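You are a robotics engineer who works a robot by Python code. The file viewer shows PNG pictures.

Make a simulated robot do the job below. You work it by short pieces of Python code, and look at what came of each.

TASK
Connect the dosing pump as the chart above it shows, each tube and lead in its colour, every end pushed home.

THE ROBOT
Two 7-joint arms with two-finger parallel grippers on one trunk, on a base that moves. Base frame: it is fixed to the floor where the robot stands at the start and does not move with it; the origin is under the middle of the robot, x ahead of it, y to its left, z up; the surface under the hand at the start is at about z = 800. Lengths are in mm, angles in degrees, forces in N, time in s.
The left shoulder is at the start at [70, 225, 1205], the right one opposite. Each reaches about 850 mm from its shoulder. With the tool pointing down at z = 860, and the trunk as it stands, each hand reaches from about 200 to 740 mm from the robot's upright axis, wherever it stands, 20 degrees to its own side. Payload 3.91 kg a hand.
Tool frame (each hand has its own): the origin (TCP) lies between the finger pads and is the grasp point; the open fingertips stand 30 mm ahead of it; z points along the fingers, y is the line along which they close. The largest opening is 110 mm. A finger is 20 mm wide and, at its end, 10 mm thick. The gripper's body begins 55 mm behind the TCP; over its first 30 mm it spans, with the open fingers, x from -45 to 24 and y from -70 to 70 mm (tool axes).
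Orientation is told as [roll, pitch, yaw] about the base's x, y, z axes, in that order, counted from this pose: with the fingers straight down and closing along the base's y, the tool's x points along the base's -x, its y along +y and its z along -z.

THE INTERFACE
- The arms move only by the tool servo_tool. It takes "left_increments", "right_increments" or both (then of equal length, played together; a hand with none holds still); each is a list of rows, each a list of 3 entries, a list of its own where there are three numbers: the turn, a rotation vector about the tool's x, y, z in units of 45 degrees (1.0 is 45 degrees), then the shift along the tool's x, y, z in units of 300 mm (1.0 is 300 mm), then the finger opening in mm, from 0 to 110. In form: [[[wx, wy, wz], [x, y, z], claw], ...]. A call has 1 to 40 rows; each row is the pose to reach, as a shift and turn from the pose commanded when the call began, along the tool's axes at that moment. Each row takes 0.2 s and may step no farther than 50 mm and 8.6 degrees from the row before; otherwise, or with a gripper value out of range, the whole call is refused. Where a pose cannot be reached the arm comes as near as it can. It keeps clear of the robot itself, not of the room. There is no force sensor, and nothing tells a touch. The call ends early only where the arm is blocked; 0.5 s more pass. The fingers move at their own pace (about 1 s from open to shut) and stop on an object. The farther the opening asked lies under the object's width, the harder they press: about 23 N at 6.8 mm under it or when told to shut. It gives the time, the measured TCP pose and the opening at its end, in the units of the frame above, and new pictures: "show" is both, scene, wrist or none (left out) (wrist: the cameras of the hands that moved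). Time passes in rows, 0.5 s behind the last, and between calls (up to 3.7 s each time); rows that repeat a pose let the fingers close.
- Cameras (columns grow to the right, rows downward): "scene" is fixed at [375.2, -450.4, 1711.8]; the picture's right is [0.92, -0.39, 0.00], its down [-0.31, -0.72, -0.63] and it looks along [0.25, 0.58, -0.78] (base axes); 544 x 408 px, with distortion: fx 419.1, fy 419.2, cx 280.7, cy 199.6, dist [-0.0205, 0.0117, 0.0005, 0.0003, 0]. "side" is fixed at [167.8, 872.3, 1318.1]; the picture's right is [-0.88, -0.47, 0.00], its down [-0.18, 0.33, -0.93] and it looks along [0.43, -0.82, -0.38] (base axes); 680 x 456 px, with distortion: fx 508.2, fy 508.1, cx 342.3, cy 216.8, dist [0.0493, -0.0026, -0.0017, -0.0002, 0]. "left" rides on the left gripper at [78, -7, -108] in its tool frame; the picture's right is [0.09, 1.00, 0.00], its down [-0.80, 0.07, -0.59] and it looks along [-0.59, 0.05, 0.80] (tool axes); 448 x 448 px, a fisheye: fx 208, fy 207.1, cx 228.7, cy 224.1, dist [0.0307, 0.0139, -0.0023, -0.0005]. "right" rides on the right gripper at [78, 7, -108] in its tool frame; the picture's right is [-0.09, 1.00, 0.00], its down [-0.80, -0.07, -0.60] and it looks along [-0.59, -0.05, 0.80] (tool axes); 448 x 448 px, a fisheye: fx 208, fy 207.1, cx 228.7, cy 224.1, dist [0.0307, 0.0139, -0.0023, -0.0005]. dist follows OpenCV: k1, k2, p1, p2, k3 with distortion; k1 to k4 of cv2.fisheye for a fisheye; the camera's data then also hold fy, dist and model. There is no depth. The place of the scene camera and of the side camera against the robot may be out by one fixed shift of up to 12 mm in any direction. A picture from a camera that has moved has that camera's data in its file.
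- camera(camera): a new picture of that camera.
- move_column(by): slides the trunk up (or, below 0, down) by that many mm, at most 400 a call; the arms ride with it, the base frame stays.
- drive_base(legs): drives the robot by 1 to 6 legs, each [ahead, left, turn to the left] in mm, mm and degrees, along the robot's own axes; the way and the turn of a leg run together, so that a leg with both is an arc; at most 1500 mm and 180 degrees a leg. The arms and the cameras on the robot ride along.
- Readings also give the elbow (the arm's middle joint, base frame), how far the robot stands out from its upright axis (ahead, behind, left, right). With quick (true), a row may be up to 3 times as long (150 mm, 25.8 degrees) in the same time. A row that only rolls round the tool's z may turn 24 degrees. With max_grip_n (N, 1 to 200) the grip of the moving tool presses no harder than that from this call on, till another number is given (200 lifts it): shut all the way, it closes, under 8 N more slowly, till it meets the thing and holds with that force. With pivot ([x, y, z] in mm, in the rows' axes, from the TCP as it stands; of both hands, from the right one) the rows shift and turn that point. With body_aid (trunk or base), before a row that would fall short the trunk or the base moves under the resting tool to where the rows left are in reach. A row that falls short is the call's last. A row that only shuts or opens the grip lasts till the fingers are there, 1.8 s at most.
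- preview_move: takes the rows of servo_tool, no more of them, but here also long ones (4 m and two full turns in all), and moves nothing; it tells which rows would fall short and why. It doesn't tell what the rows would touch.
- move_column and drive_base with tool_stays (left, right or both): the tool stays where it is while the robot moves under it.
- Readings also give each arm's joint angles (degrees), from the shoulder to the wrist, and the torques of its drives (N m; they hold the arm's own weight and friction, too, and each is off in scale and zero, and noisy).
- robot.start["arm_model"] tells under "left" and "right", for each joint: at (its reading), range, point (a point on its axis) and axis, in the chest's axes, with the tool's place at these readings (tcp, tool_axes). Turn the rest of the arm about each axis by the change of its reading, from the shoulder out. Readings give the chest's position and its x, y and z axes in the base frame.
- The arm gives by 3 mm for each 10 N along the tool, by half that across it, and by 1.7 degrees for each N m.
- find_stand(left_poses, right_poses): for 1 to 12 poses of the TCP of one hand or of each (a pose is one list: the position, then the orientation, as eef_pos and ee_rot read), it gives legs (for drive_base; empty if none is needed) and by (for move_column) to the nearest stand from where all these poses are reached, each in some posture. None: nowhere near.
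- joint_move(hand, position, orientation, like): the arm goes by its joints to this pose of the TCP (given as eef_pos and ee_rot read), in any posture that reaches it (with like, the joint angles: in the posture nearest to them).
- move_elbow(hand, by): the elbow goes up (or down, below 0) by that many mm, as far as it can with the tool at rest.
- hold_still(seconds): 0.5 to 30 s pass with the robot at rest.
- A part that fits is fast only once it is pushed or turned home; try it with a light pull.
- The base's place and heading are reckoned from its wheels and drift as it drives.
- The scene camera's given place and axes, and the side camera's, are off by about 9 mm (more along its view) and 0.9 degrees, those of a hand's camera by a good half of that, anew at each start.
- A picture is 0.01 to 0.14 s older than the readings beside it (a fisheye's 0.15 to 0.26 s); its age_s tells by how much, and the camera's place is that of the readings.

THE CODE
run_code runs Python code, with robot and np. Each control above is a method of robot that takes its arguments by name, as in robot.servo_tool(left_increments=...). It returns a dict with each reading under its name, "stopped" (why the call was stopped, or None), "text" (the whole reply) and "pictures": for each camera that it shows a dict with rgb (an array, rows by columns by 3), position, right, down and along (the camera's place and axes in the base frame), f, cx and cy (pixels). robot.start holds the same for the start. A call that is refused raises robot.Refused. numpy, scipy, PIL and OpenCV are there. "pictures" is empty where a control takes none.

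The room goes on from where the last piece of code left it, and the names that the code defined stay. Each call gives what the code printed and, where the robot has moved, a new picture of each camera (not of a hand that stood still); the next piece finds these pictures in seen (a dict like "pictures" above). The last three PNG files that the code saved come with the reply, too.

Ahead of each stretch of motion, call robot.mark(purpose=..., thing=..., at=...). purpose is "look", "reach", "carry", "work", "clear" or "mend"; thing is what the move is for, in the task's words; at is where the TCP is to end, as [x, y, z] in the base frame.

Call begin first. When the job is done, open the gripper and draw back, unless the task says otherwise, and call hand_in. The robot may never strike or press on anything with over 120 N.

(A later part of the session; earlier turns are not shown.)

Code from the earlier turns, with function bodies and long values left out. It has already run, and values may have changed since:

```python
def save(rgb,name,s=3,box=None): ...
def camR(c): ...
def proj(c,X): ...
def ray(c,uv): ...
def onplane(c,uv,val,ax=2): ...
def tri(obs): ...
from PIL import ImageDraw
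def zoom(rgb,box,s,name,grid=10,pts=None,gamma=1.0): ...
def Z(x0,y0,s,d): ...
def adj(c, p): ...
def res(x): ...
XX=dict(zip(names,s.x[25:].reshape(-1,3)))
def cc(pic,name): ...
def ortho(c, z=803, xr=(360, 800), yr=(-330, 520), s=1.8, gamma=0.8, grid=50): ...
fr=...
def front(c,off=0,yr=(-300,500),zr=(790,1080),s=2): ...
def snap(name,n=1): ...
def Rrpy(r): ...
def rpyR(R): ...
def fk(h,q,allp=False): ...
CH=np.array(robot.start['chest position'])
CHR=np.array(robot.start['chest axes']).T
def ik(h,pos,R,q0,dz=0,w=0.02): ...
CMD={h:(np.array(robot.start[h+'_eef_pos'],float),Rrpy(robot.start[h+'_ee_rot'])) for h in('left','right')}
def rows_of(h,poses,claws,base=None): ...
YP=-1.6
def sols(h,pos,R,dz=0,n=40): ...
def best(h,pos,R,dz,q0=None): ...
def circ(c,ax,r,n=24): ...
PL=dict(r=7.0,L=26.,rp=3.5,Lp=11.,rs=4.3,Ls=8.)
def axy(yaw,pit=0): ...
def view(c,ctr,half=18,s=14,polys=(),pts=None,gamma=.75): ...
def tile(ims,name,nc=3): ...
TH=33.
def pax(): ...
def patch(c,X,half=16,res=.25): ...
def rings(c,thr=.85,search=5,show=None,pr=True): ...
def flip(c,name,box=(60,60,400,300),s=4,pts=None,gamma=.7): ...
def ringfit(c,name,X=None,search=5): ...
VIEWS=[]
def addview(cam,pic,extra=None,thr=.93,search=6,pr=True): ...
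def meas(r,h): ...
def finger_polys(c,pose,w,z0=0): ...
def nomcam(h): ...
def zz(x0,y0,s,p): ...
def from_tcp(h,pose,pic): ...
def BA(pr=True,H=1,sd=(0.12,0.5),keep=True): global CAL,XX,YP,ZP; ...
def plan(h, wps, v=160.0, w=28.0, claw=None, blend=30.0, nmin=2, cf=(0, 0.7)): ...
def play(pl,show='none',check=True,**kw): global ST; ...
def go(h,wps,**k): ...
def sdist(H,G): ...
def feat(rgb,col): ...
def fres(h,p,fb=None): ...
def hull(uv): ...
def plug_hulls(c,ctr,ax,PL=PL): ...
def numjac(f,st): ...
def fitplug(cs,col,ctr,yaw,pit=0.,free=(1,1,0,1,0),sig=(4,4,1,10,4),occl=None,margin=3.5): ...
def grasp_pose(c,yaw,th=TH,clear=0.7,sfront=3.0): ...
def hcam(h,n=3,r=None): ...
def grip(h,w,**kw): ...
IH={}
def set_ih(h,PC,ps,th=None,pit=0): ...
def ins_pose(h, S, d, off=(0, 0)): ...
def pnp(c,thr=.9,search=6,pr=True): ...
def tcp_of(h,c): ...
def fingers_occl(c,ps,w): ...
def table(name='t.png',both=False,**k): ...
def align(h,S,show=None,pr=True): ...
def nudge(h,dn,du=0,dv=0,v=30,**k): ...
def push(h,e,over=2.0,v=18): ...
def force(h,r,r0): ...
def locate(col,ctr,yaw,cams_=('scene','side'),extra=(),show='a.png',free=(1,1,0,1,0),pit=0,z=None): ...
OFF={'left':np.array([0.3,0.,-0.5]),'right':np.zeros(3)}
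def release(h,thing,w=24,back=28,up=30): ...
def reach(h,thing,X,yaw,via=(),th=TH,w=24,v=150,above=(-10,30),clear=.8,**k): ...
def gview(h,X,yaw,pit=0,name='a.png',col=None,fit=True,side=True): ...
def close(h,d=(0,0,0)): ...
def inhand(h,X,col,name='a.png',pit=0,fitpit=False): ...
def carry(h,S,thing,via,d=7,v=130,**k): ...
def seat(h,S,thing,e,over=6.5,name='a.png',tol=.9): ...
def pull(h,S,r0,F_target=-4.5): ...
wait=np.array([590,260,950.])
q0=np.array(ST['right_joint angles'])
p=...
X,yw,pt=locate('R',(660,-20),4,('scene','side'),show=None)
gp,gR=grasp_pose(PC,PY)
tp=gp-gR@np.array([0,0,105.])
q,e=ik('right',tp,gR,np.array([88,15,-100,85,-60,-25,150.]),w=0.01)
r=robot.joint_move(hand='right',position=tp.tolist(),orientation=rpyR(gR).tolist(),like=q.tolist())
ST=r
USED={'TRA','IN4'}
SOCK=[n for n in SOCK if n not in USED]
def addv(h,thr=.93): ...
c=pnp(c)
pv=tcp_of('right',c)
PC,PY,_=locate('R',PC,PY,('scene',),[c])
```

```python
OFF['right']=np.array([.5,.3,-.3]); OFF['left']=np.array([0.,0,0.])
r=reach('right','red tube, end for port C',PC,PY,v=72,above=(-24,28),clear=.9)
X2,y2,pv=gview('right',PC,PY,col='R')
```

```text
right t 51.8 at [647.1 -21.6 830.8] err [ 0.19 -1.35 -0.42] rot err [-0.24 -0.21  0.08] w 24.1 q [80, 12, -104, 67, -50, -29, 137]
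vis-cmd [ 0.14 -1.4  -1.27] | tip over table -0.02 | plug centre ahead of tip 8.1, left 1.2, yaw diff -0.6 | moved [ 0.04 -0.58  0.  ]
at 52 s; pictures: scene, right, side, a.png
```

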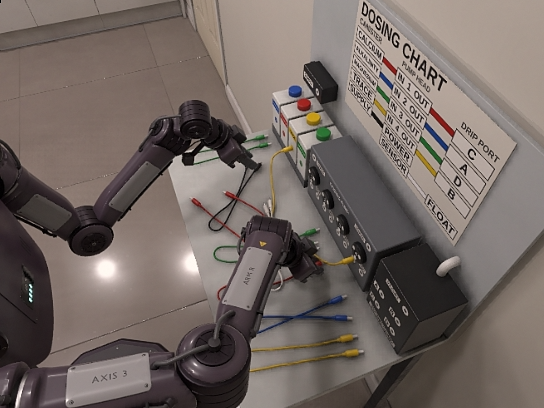

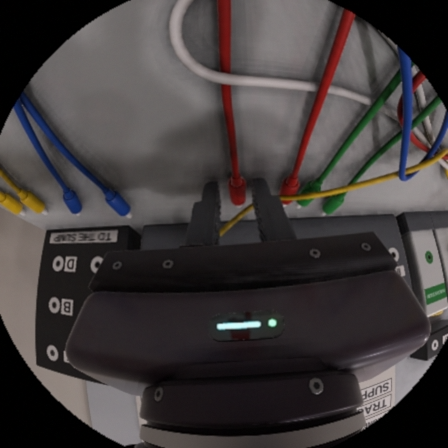

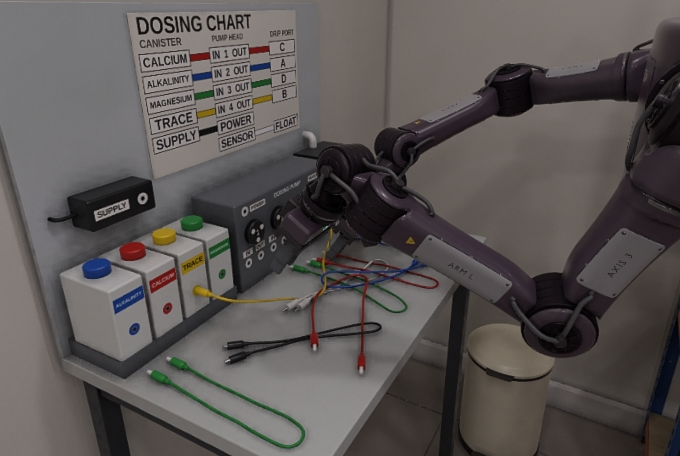

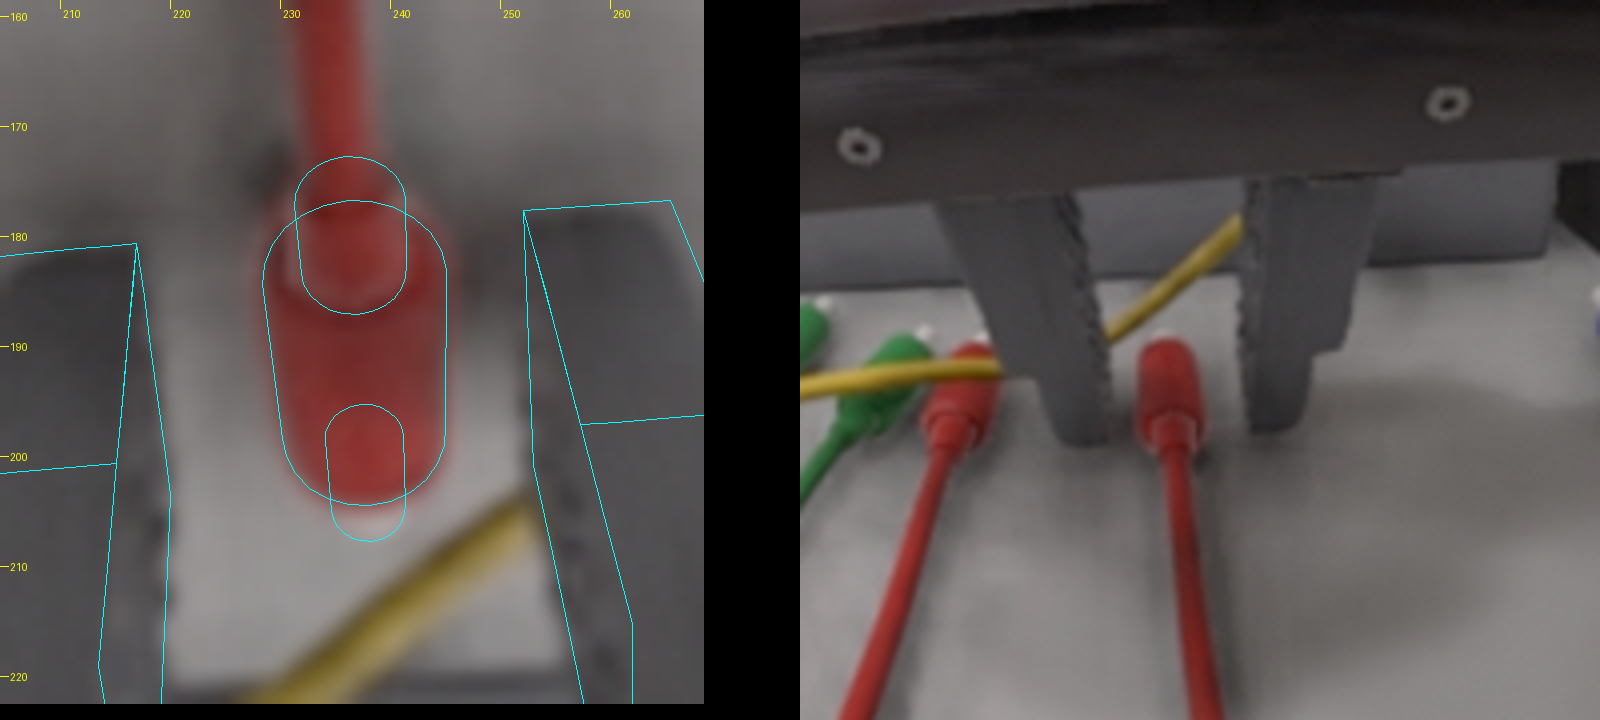

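```python
r=close('right',(0,.8,.3))
inhand('right',X2,'R')
```

```text
right t 53.2 at [646.9 -19.  831.6] err [-0.01  0.45  0.08] rot err [0.08 0.1  0.1 ] w 11.7 q [80, 12, -103, 67, -51, -29, 137]
fit dz -0.15 pitch 0.0 err 0.62 vis-cmd [ 0.16 -0.75 -1.1 ]
in hand [ 0.27  0.   29.86] 33.11368175838638
at 53 s; pictures: scene, right, side, a.png
```

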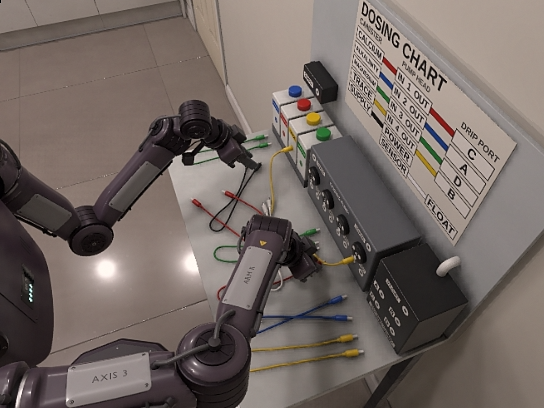

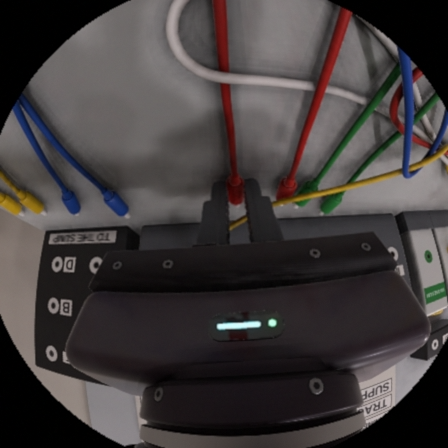

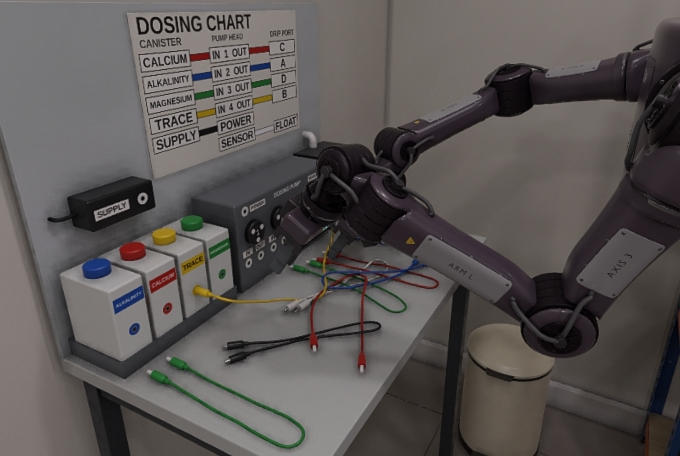

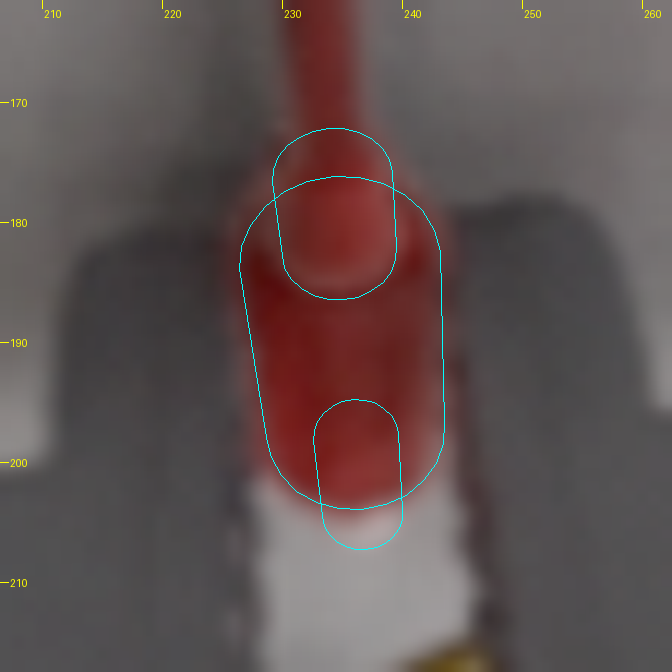

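```python
OFF['right']=np.array([.4,-.6,-.9])
p0=CMD['right'][0]
r=carry('right','C','red tube to port C',[(p0+[-8,-8,12],None),(p0+[-8,-75,25],None)],v=110)
e=align('right','C','a.png')
flip(hcam('left')[0],'b.png',(0,0,300,260),4)
```

```text
right t 56.3 at [ 682.9 -179.3  871.8] err [ 0.71 -0.93 -0.97] rot err [ 0.08 -0.09 -0.01] w 11.7 q [86, 32, -105, 74, -48, -21, 130]
tip: before panel 6.70 left -0.75 up -0.50 | yaw err 0.12 pitch 0.06 | vis-read [-0.07 -0.5  -0.48] | vis-cmd [ 0.65 -1.43 -1.45]
at 59 s; pictures: scene, right, side, a.png, b.png
```

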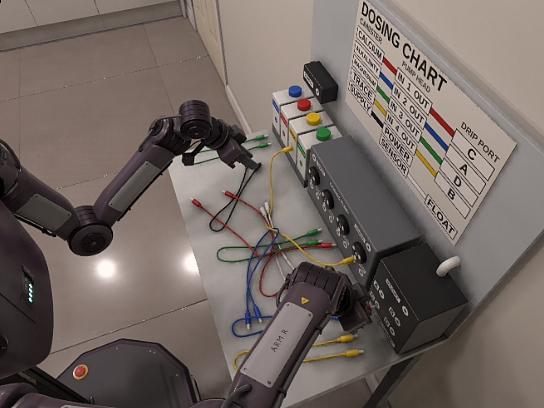

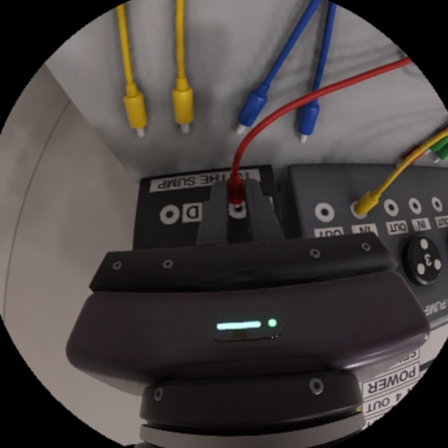

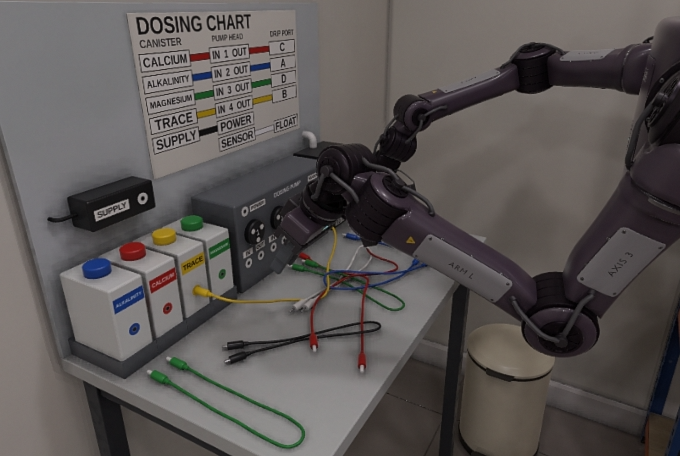

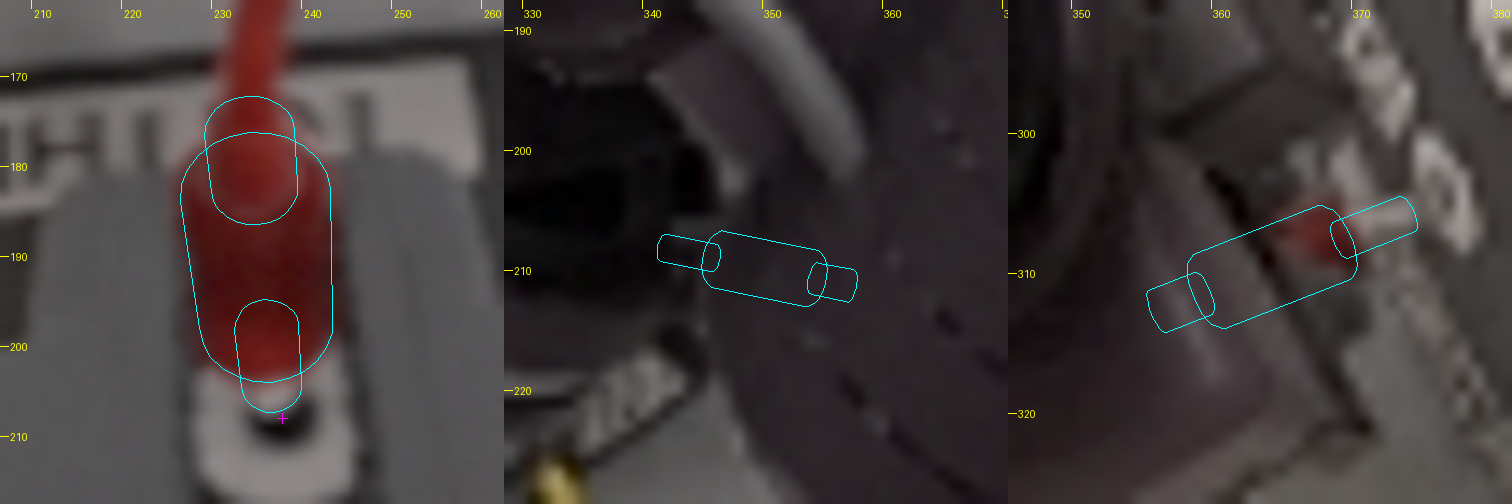

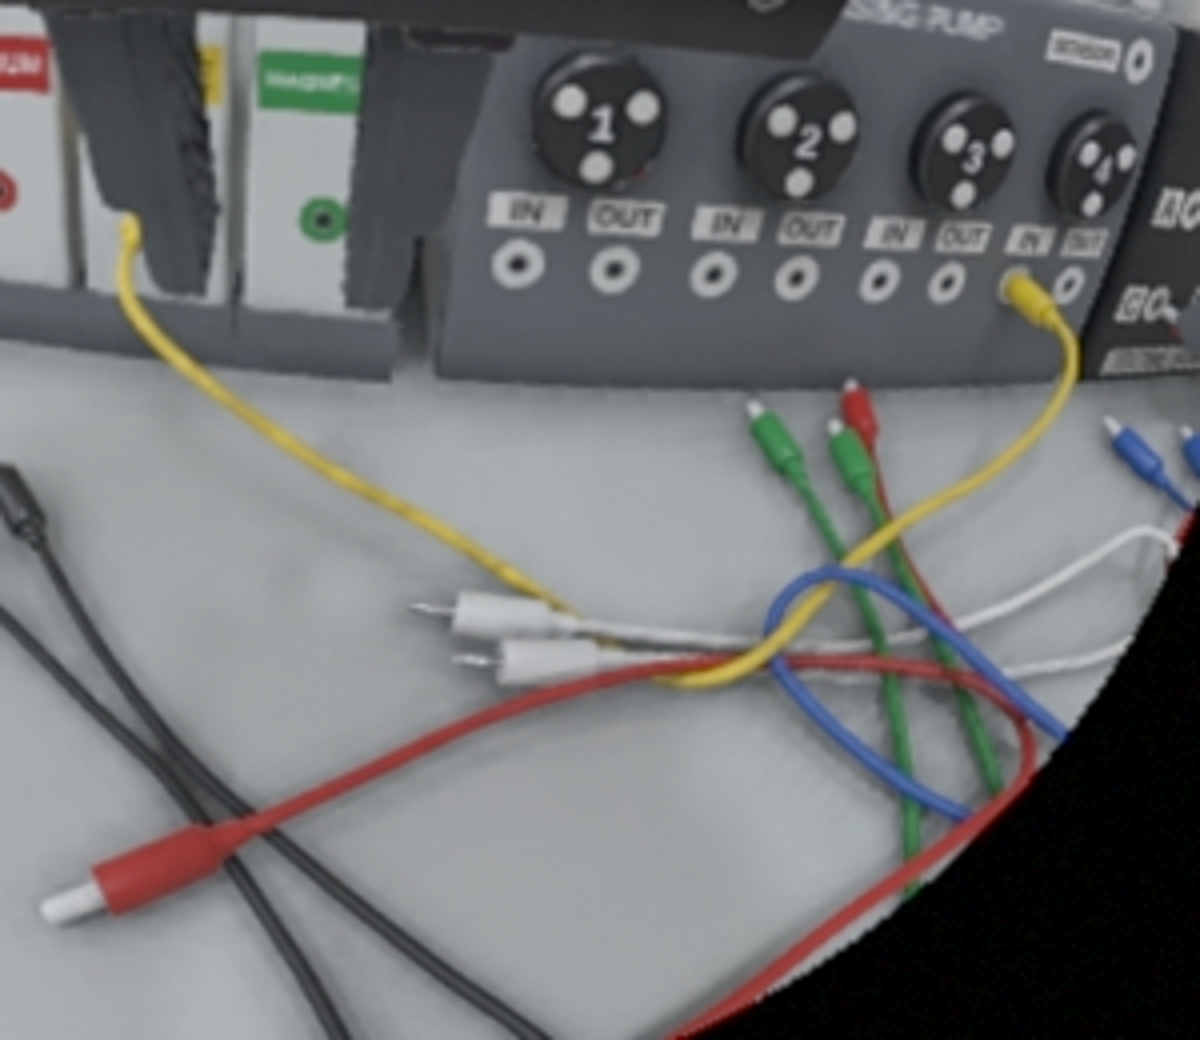

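```python
e[1]-=.4
e1,r0=seat('right','C','red tube in port C',e)
if e1[0]<-11.5: e2=pull('right','C',r0)
table('b.png',both=False,xr=(380,780))
```

```text
right t 60.8 at [ 701.7 -178.8  873.3] err [-5.71 -0.78  0.03] rot err [0.02 0.51 0.13] w 11.7 q [86, 28, -105, 66, -48, -18, 128]
tip: before panel -12.15 left 0.48 up -0.07 | yaw err 0.13 pitch -0.56 | vis-read [ 0.28 -0.3  -1.12] | vis-cmd [-5.43 -1.08 -1.09]
push force [13.46  1.04 -4.72]
right t 61.7 at [ 701.5 -178.9  873. ] err [ 2.07 -1.13 -0.27] rot err [ 0.16 -0.09  0.14] w 11.7 q [86, 29, -104, 68, -48, -19, 128]
tip: before panel -12.12 left 0.47 up 0.09 | yaw err 0.12 pitch 0.04 | vis-read [ 0.19 -0.27 -1.07] | vis-cmd [ 2.26 -1.4  -1.34]
pulled by 8.0, force [-0.27 -0.09  0.93] moved out 0.03
at 62 s; pictures: scene, right, side, a.png, b.png
```

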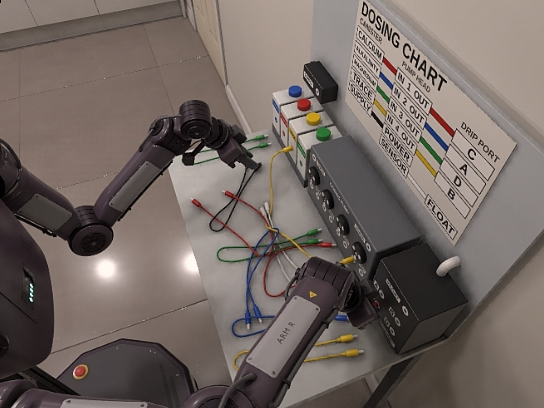

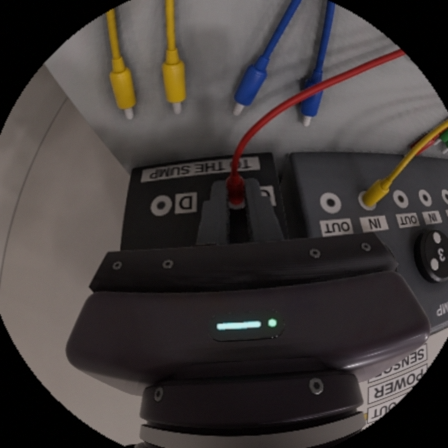

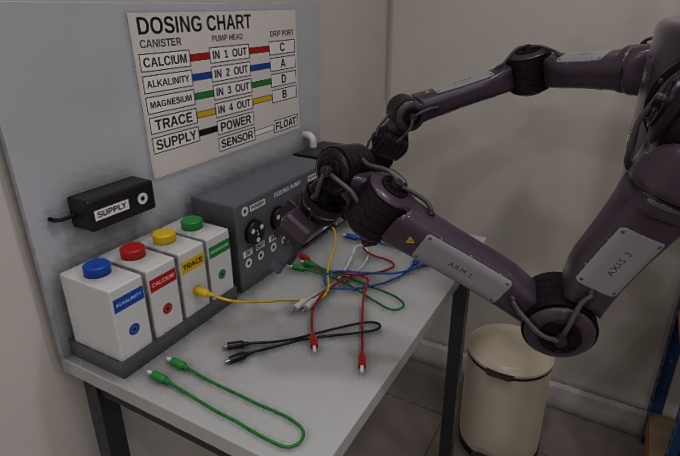

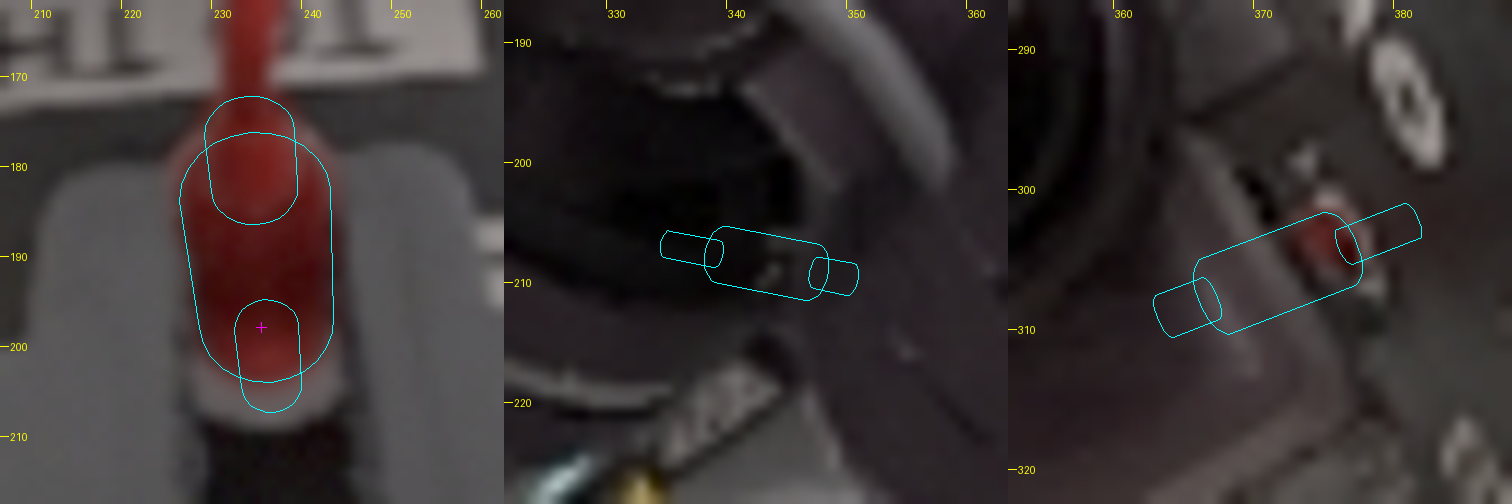

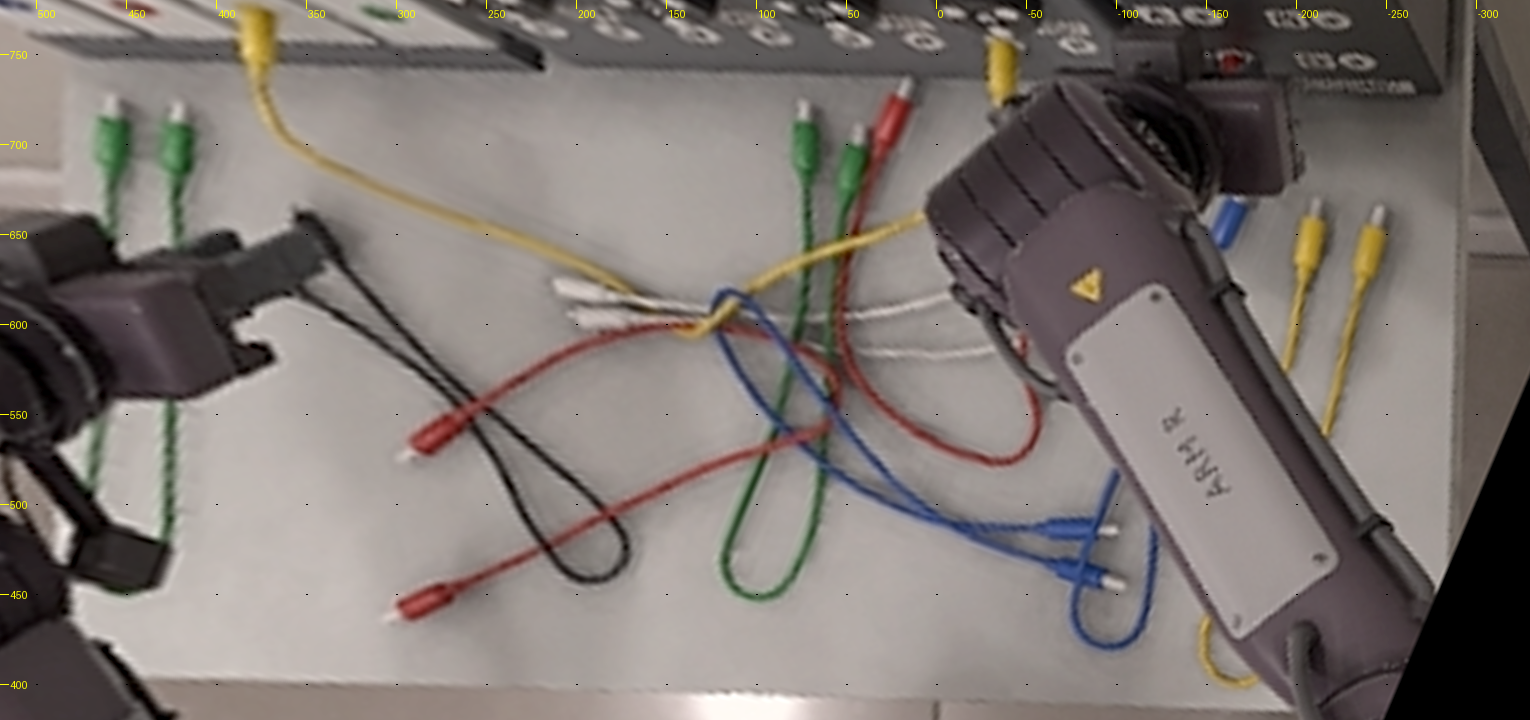

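```python
SOCK=[n for n in SOCK if n!='C']
def pull(h,S,r0,mm=2.3):
    e1=align(h,S,pr=False); lag=(AL['off']-r0['_off'])@pax()[0]; d=np.clip(-lag+mm,2,12)
    r=nudge(h,-d,v=25); F2=force(h,r,r0); e2=align(h,S); print('pulled by %.1f, give %.1f, force'%(d,(AL['off']-r0['_off'])@pax()[0]),F2,'moved out %.2f'%(e2[0]-e1[0])); return e2
AL={}
def align(h,S,show=None,pr=True):
    c,ps,pic=hcam(h); c=pnp(c,pr=False); pv=tcp_of(h,c)
    ctr=pv[0]+pv[1]@IH[h][0]; a=pv[1]@IH[h][1]; n,u,v=pax(); tip=ctr+a*(PL['L']/2+PL['Lp']); e=tip-XX[S]
    AL.update(off=pv[0]-CMD[h][0],c=c,pv=pv,ctr=ctr,a=a); ST['_off']=AL['off']
    if pr: print('tip: before panel %.2f left %.2f up %.2f | yaw err %.2f pitch %.2f'%(-e@n,e@u,e@v,np.degrees(np.arctan2(a[1],a[0]))-YP,np.degrees(np.arcsin(a[2]))),'| vis-cmd',AL['off'])
    if show:
        s_=cc(snap('side',2)[0],'side'); s2=cc(snap('scene',2)[0],'scene')
        tile([view(c,ctr,half=28,s=9,polys=plug_hulls(c,ctr,a),pts=proj(c,XX[S]),gamma=.6),view(s_,ctr,half=21,s=12,polys=plug_hulls(s_,ctr,a)),view(s2,ctr,half=18,s=14,polys=plug_hulls(s2,ctr,a))],show,3)
    return np.array([-e@n,e@u,e@v])
cl=pnp(hcam('left')[0],pr=False)
PR={}
for n,x0,yw in (('R1a',(712,23),-25),('G2b',(688,43),-8),('G2a',(700,70),2)):
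    PR[n]=locate(n[0],x0,yw,('scene',),[cl],show=None)
s2=cc(snap('scene',3)[0],'scene')
tile([view(c,PR['G2b'][0],half=28,s=12,polys=sum([plug_hulls(c,v[0],axy(v[1])) for v in PR.values()],[])) for c in (s2,cl)],'a.png',2)
def topdraw(items,fing=(),xr=(640,750),yr=(-30,110),s=7,name='b.png',cam=None):
    im=ortho(cam or cc(snap('scene',2)[0],'scene'),z=ZP,xr=xr,yr=yr,s=s,grid=10); d=ImageDraw.Draw(im)
    f=lambda p:((yr[1]-p[1])*s,(xr[1]-p[0])*s)
    for X,yw in items:
        a=axy(yw); l=np.array([-a[1],a[0],0])
        for s0,s1,r in ((-12,12,6),(12,24,3),(-20,-12,3.4)): d.polygon([f(X+a*u+l*v) for u,v in((s0,-r),(s1,-r),(s1,r),(s0,r))],outline=(0,255,255))
    for X,yw,w in fing:
        a=axy(yw); l=np.array([-a[1],a[0],0])
        for sg in(-1,1): d.polygon([f(X+a*u+l*v*sg) for u,v in((-15,w/2),(9,w/2),(9,w/2+10),(-15,w/2+10))],outline=(255,0,255))
    im.save(name)
topdraw([(v[0],v[1]) for v in PR.values()],[(PR['R1a'][0],PR['R1a'][1],17)])
```

```text
plug [712.8   21.68 805.41] yaw -20.1 pitch 0.0 err 0.61
plug [686.1   45.2  805.41] yaw -9.5 pitch 0.0 err 1.07
plug [697.23  70.01 805.41] yaw 2.1 pitch 0.0 err 0.32
at 62 s; pictures: a.png, b.png
```

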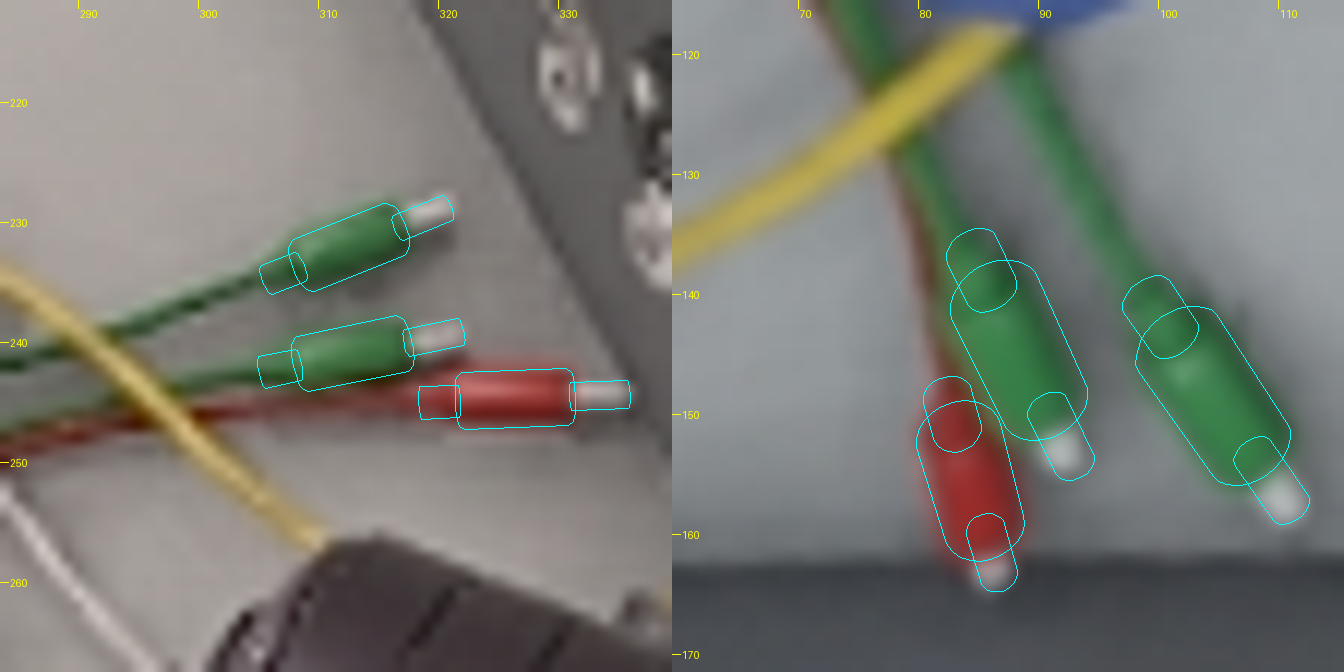

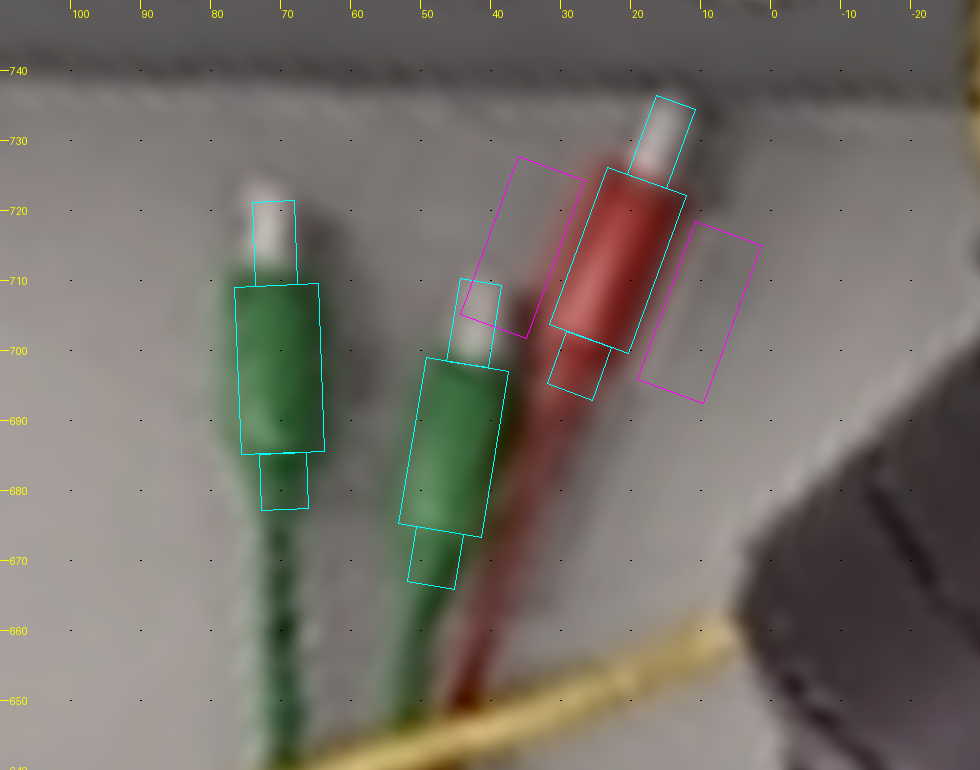

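```python
PC,PY,_=PR['R1a']; HY=-15.
p=release('right','red tube in port C',back=25,up=35)
plr=plan('right',[(p,None),(np.array([590,-215,950.]),Rrpy([0,-TH,0]))],v=120,blend=25)
gp,gR=grasp_pose(PC,HY,38,clear=1.0); gp=gp-OFF['left']; a=axy(HY); gp=gp+np.array([a[1],-a[0],0])*0.3
robot.mark(purpose='reach',thing='red tube, end for OUT 1',at=[float(v) for v in gp])
pll=plan('left',[(gp+a*-25+[0,25,85],gR),(gp+a*4+[0,0,22],gR)],v=150,claw=19,blend=30)
r=play({'left':(pll[0]+[pll[0][-1]],pll[1]+[19]),'right':plr})
c=pnp(hcam('left')[0],pr=False); pv=tcp_of('left',c); print(pv[0]-CMD['left'][0])
for n in PR: PR[n]=locate(n[0],PR[n][0],PR[n][1],('scene',),[c],show=None) if n=='G2a' else PR[n]
view(c,PC,half=45,s=10,polys=finger_polys(c,pv,21)+sum([plug_hulls(c,v[0],axy(v[1])) for v in PR.values()],[]),gamma=.6).save('a.png')
```

```text
right t 62.9 at [ 699.9 -178.   873.9] err [ 0.47 -0.23  0.63] rot err [ 0.25 -0.09  0.2 ] w 23.6 q [86, 29, -104, 68, -48, -19, 128]
left t 66.8 at [699.3  24.7 853.3] err [-0.53 -0.15  1.09] rot err [-0.18  0.25  0.22] w 18.8 q [36, -1, -25, 66, -14, -60, 26]
right t 66.8 at [ 589.8 -215.6  949. ] err [-0.2 -0.6 -1. ] rot err [ 0.08 -0.1  -0.15] w 23.6 q [95, 51, -102, 103, -60, -24, 138]
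[ 1.23 -2.13 -0.15]
plug [697.8   70.4  805.41] yaw 0.9 pitch 0.0 err 1.19
at 67 s; pictures: scene, right, left, side, a.png
```

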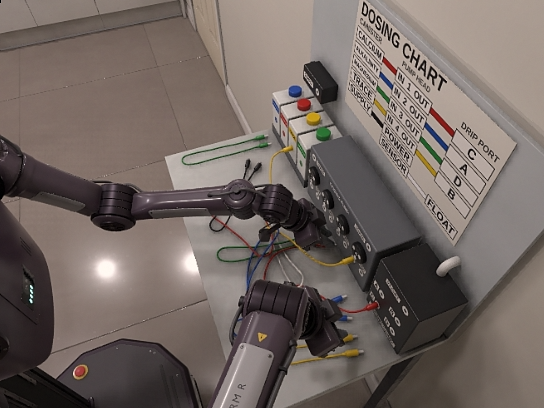

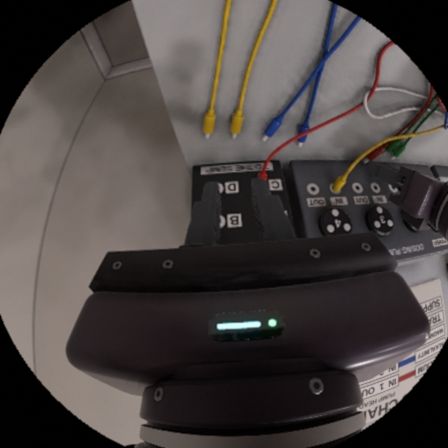

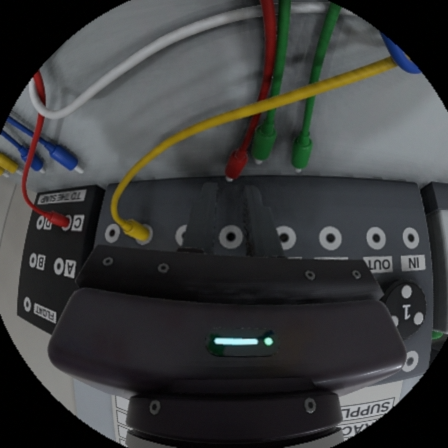

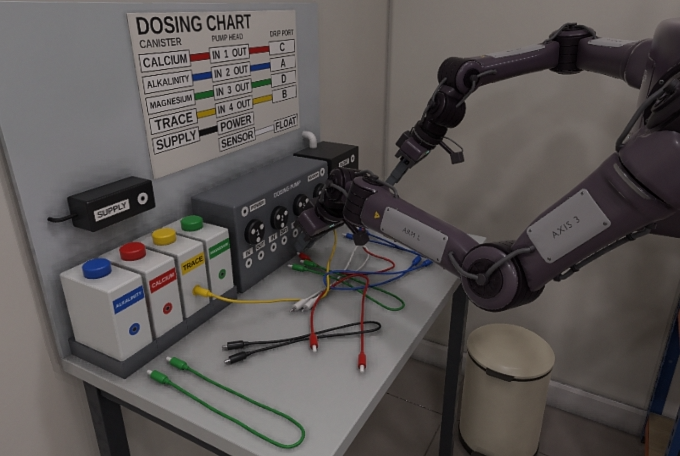

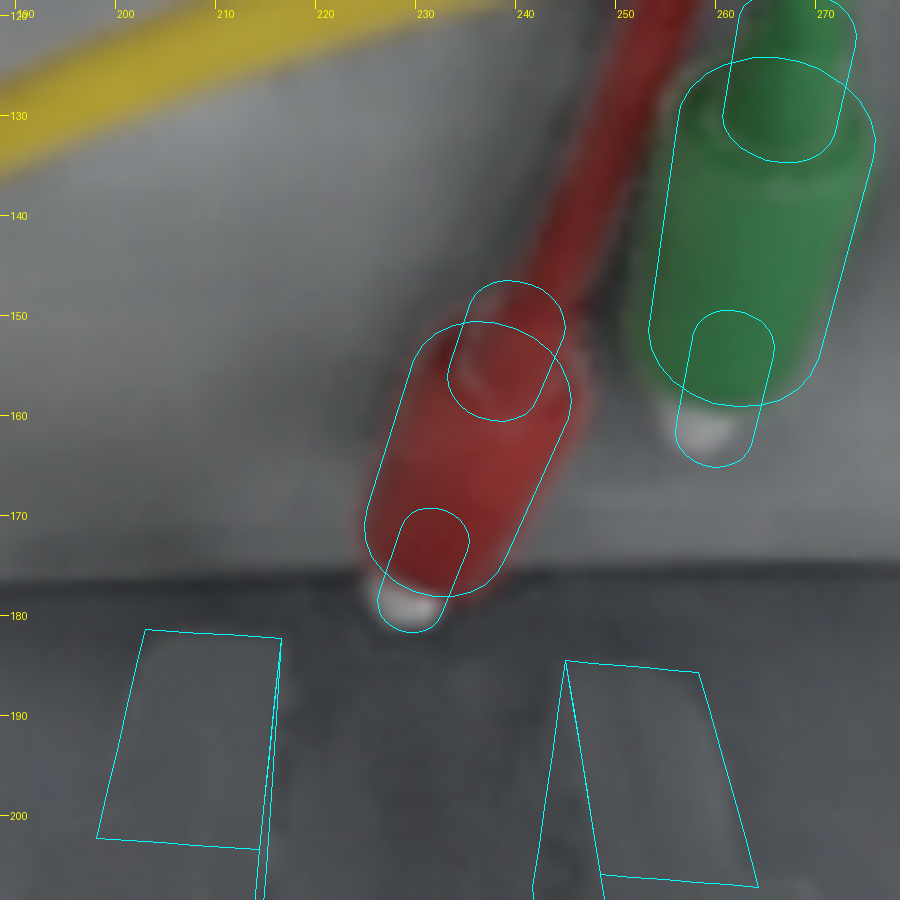

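```python
off=pv[0]-CMD['left'][0]; g=gp-off+np.array([0,.4,0])
r=go('left',[(g+a*4+[0,0,1.5],gR),(g,gR)],v=35,blend=3,hold=1)
X2,y2,pv=gview('left',PC,PY,col='R')
```

```text
left t 68.0 at [695.   28.8 830.5] err [0.26 0.39 0.14] rot err [-0.1   0.23  0.28] w 18.8 q [34, 0, -26, 65, -13, -58, 25]
vis-cmd [ 2.57 -1.4   0.05] | tip over table 1.21 | plug centre ahead of tip 5.3, left -0.1, yaw diff -7.9 | moved [-0.17  0.97  0.  ]
at 68 s; pictures: scene, left, side, a.png
```

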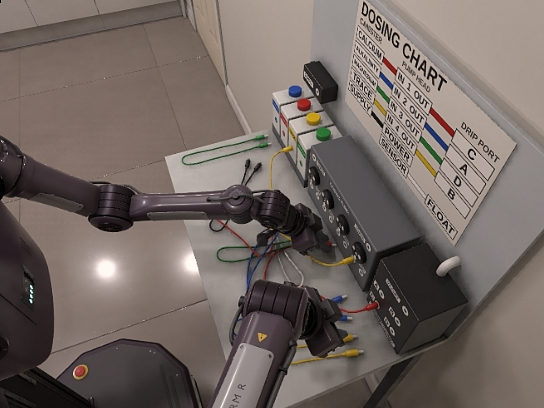

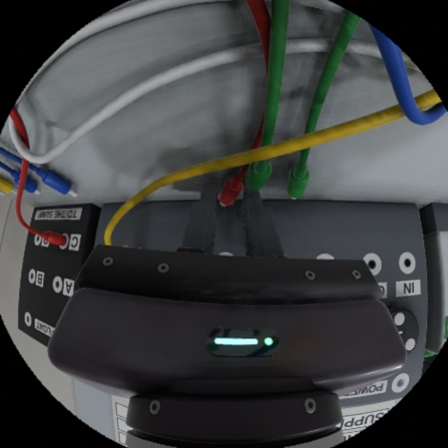

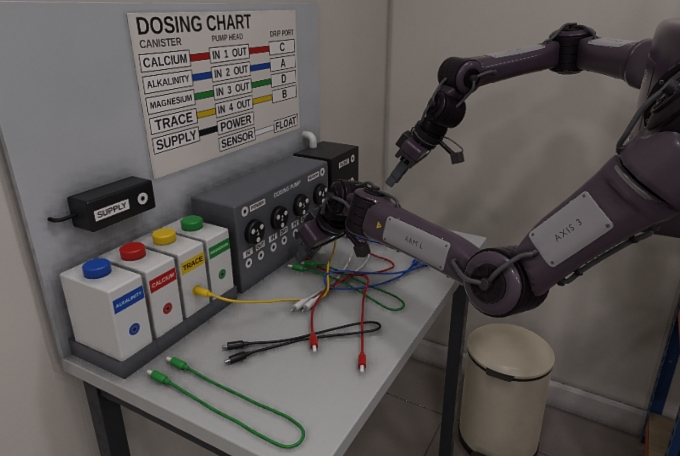

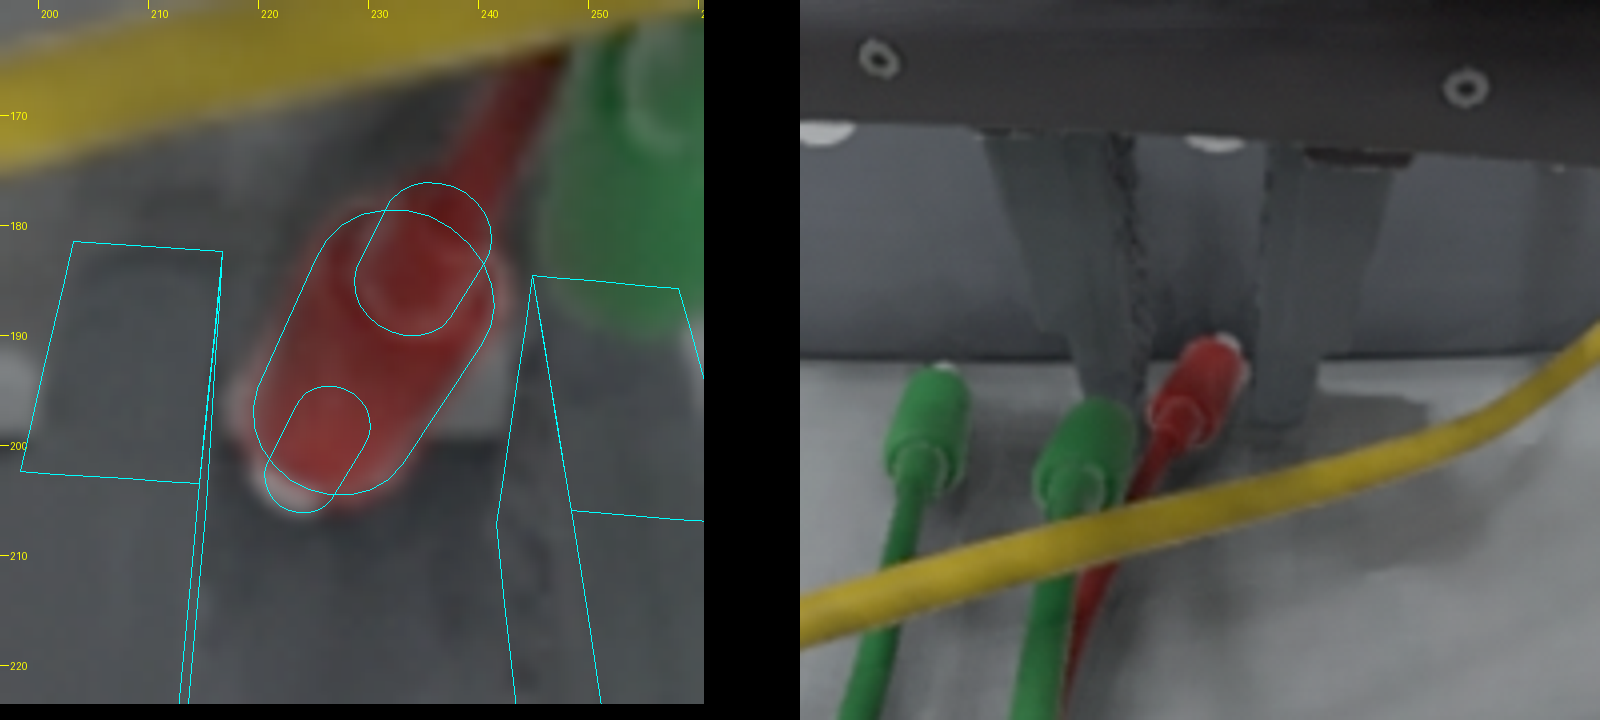

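```python
r=close('left',-a*2.4+np.array([0,0,-.5]))
inhand('left',X2,'R')
```

```text
left t 68.8 at [691.4  29.7 830.2] err [-1.02  0.66  0.34] rot err [0.05 0.19 0.2 ] w 11.7 q [34, 0, -26, 66, -13, -58, 26]
fit dz 0.02 pitch 0.0 err 0.57 vis-cmd [-0.08  0.14 -0.31]
in hand [-1.93  0.   32.12] 37.994255063310234
at 69 s; pictures: scene, left, side, a.png
```

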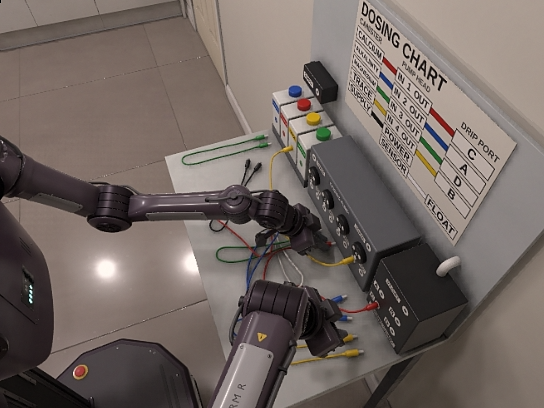

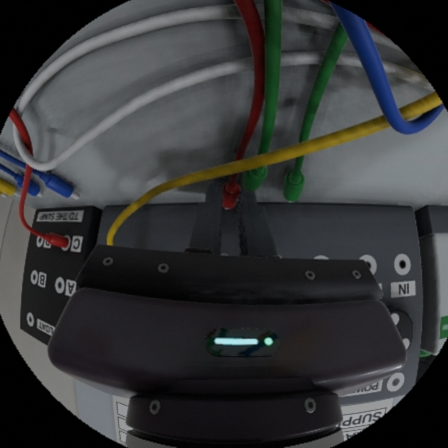

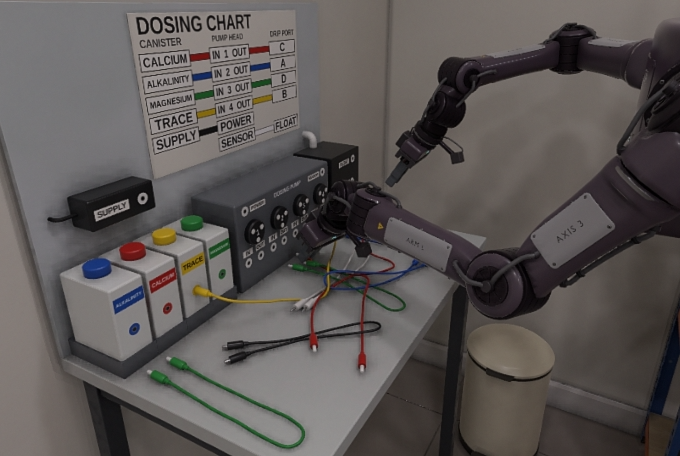

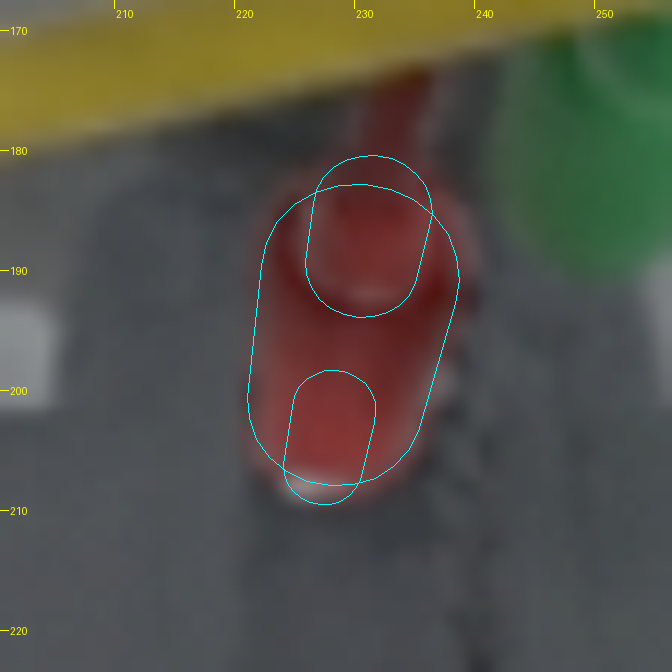

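```python
OFF['left']=np.array([.6,-.5,-.5])
p0=CMD['left'][0]
r=carry('left','OUT1','red tube to OUT 1',[(p0+[-14,6,55],None)],v=110,d=8)
e=align('left','OUT1','a.png'); table('b.png',xr=(380,780))
```

```text
left t 71.9 at [686.  141.4 882.4] err [-0.    0.35  1.07] rot err [-0.08  0.1  -0.03] w 11.7 q [29, 6, -16, 81, -13, -69, 28]
tip: before panel 7.92 left 0.89 up 0.66 | yaw err -0.27 pitch -0.07 | vis-cmd [0.75 0.68 0.22]
at 72 s; pictures: scene, left, side, a.png, b.png
```

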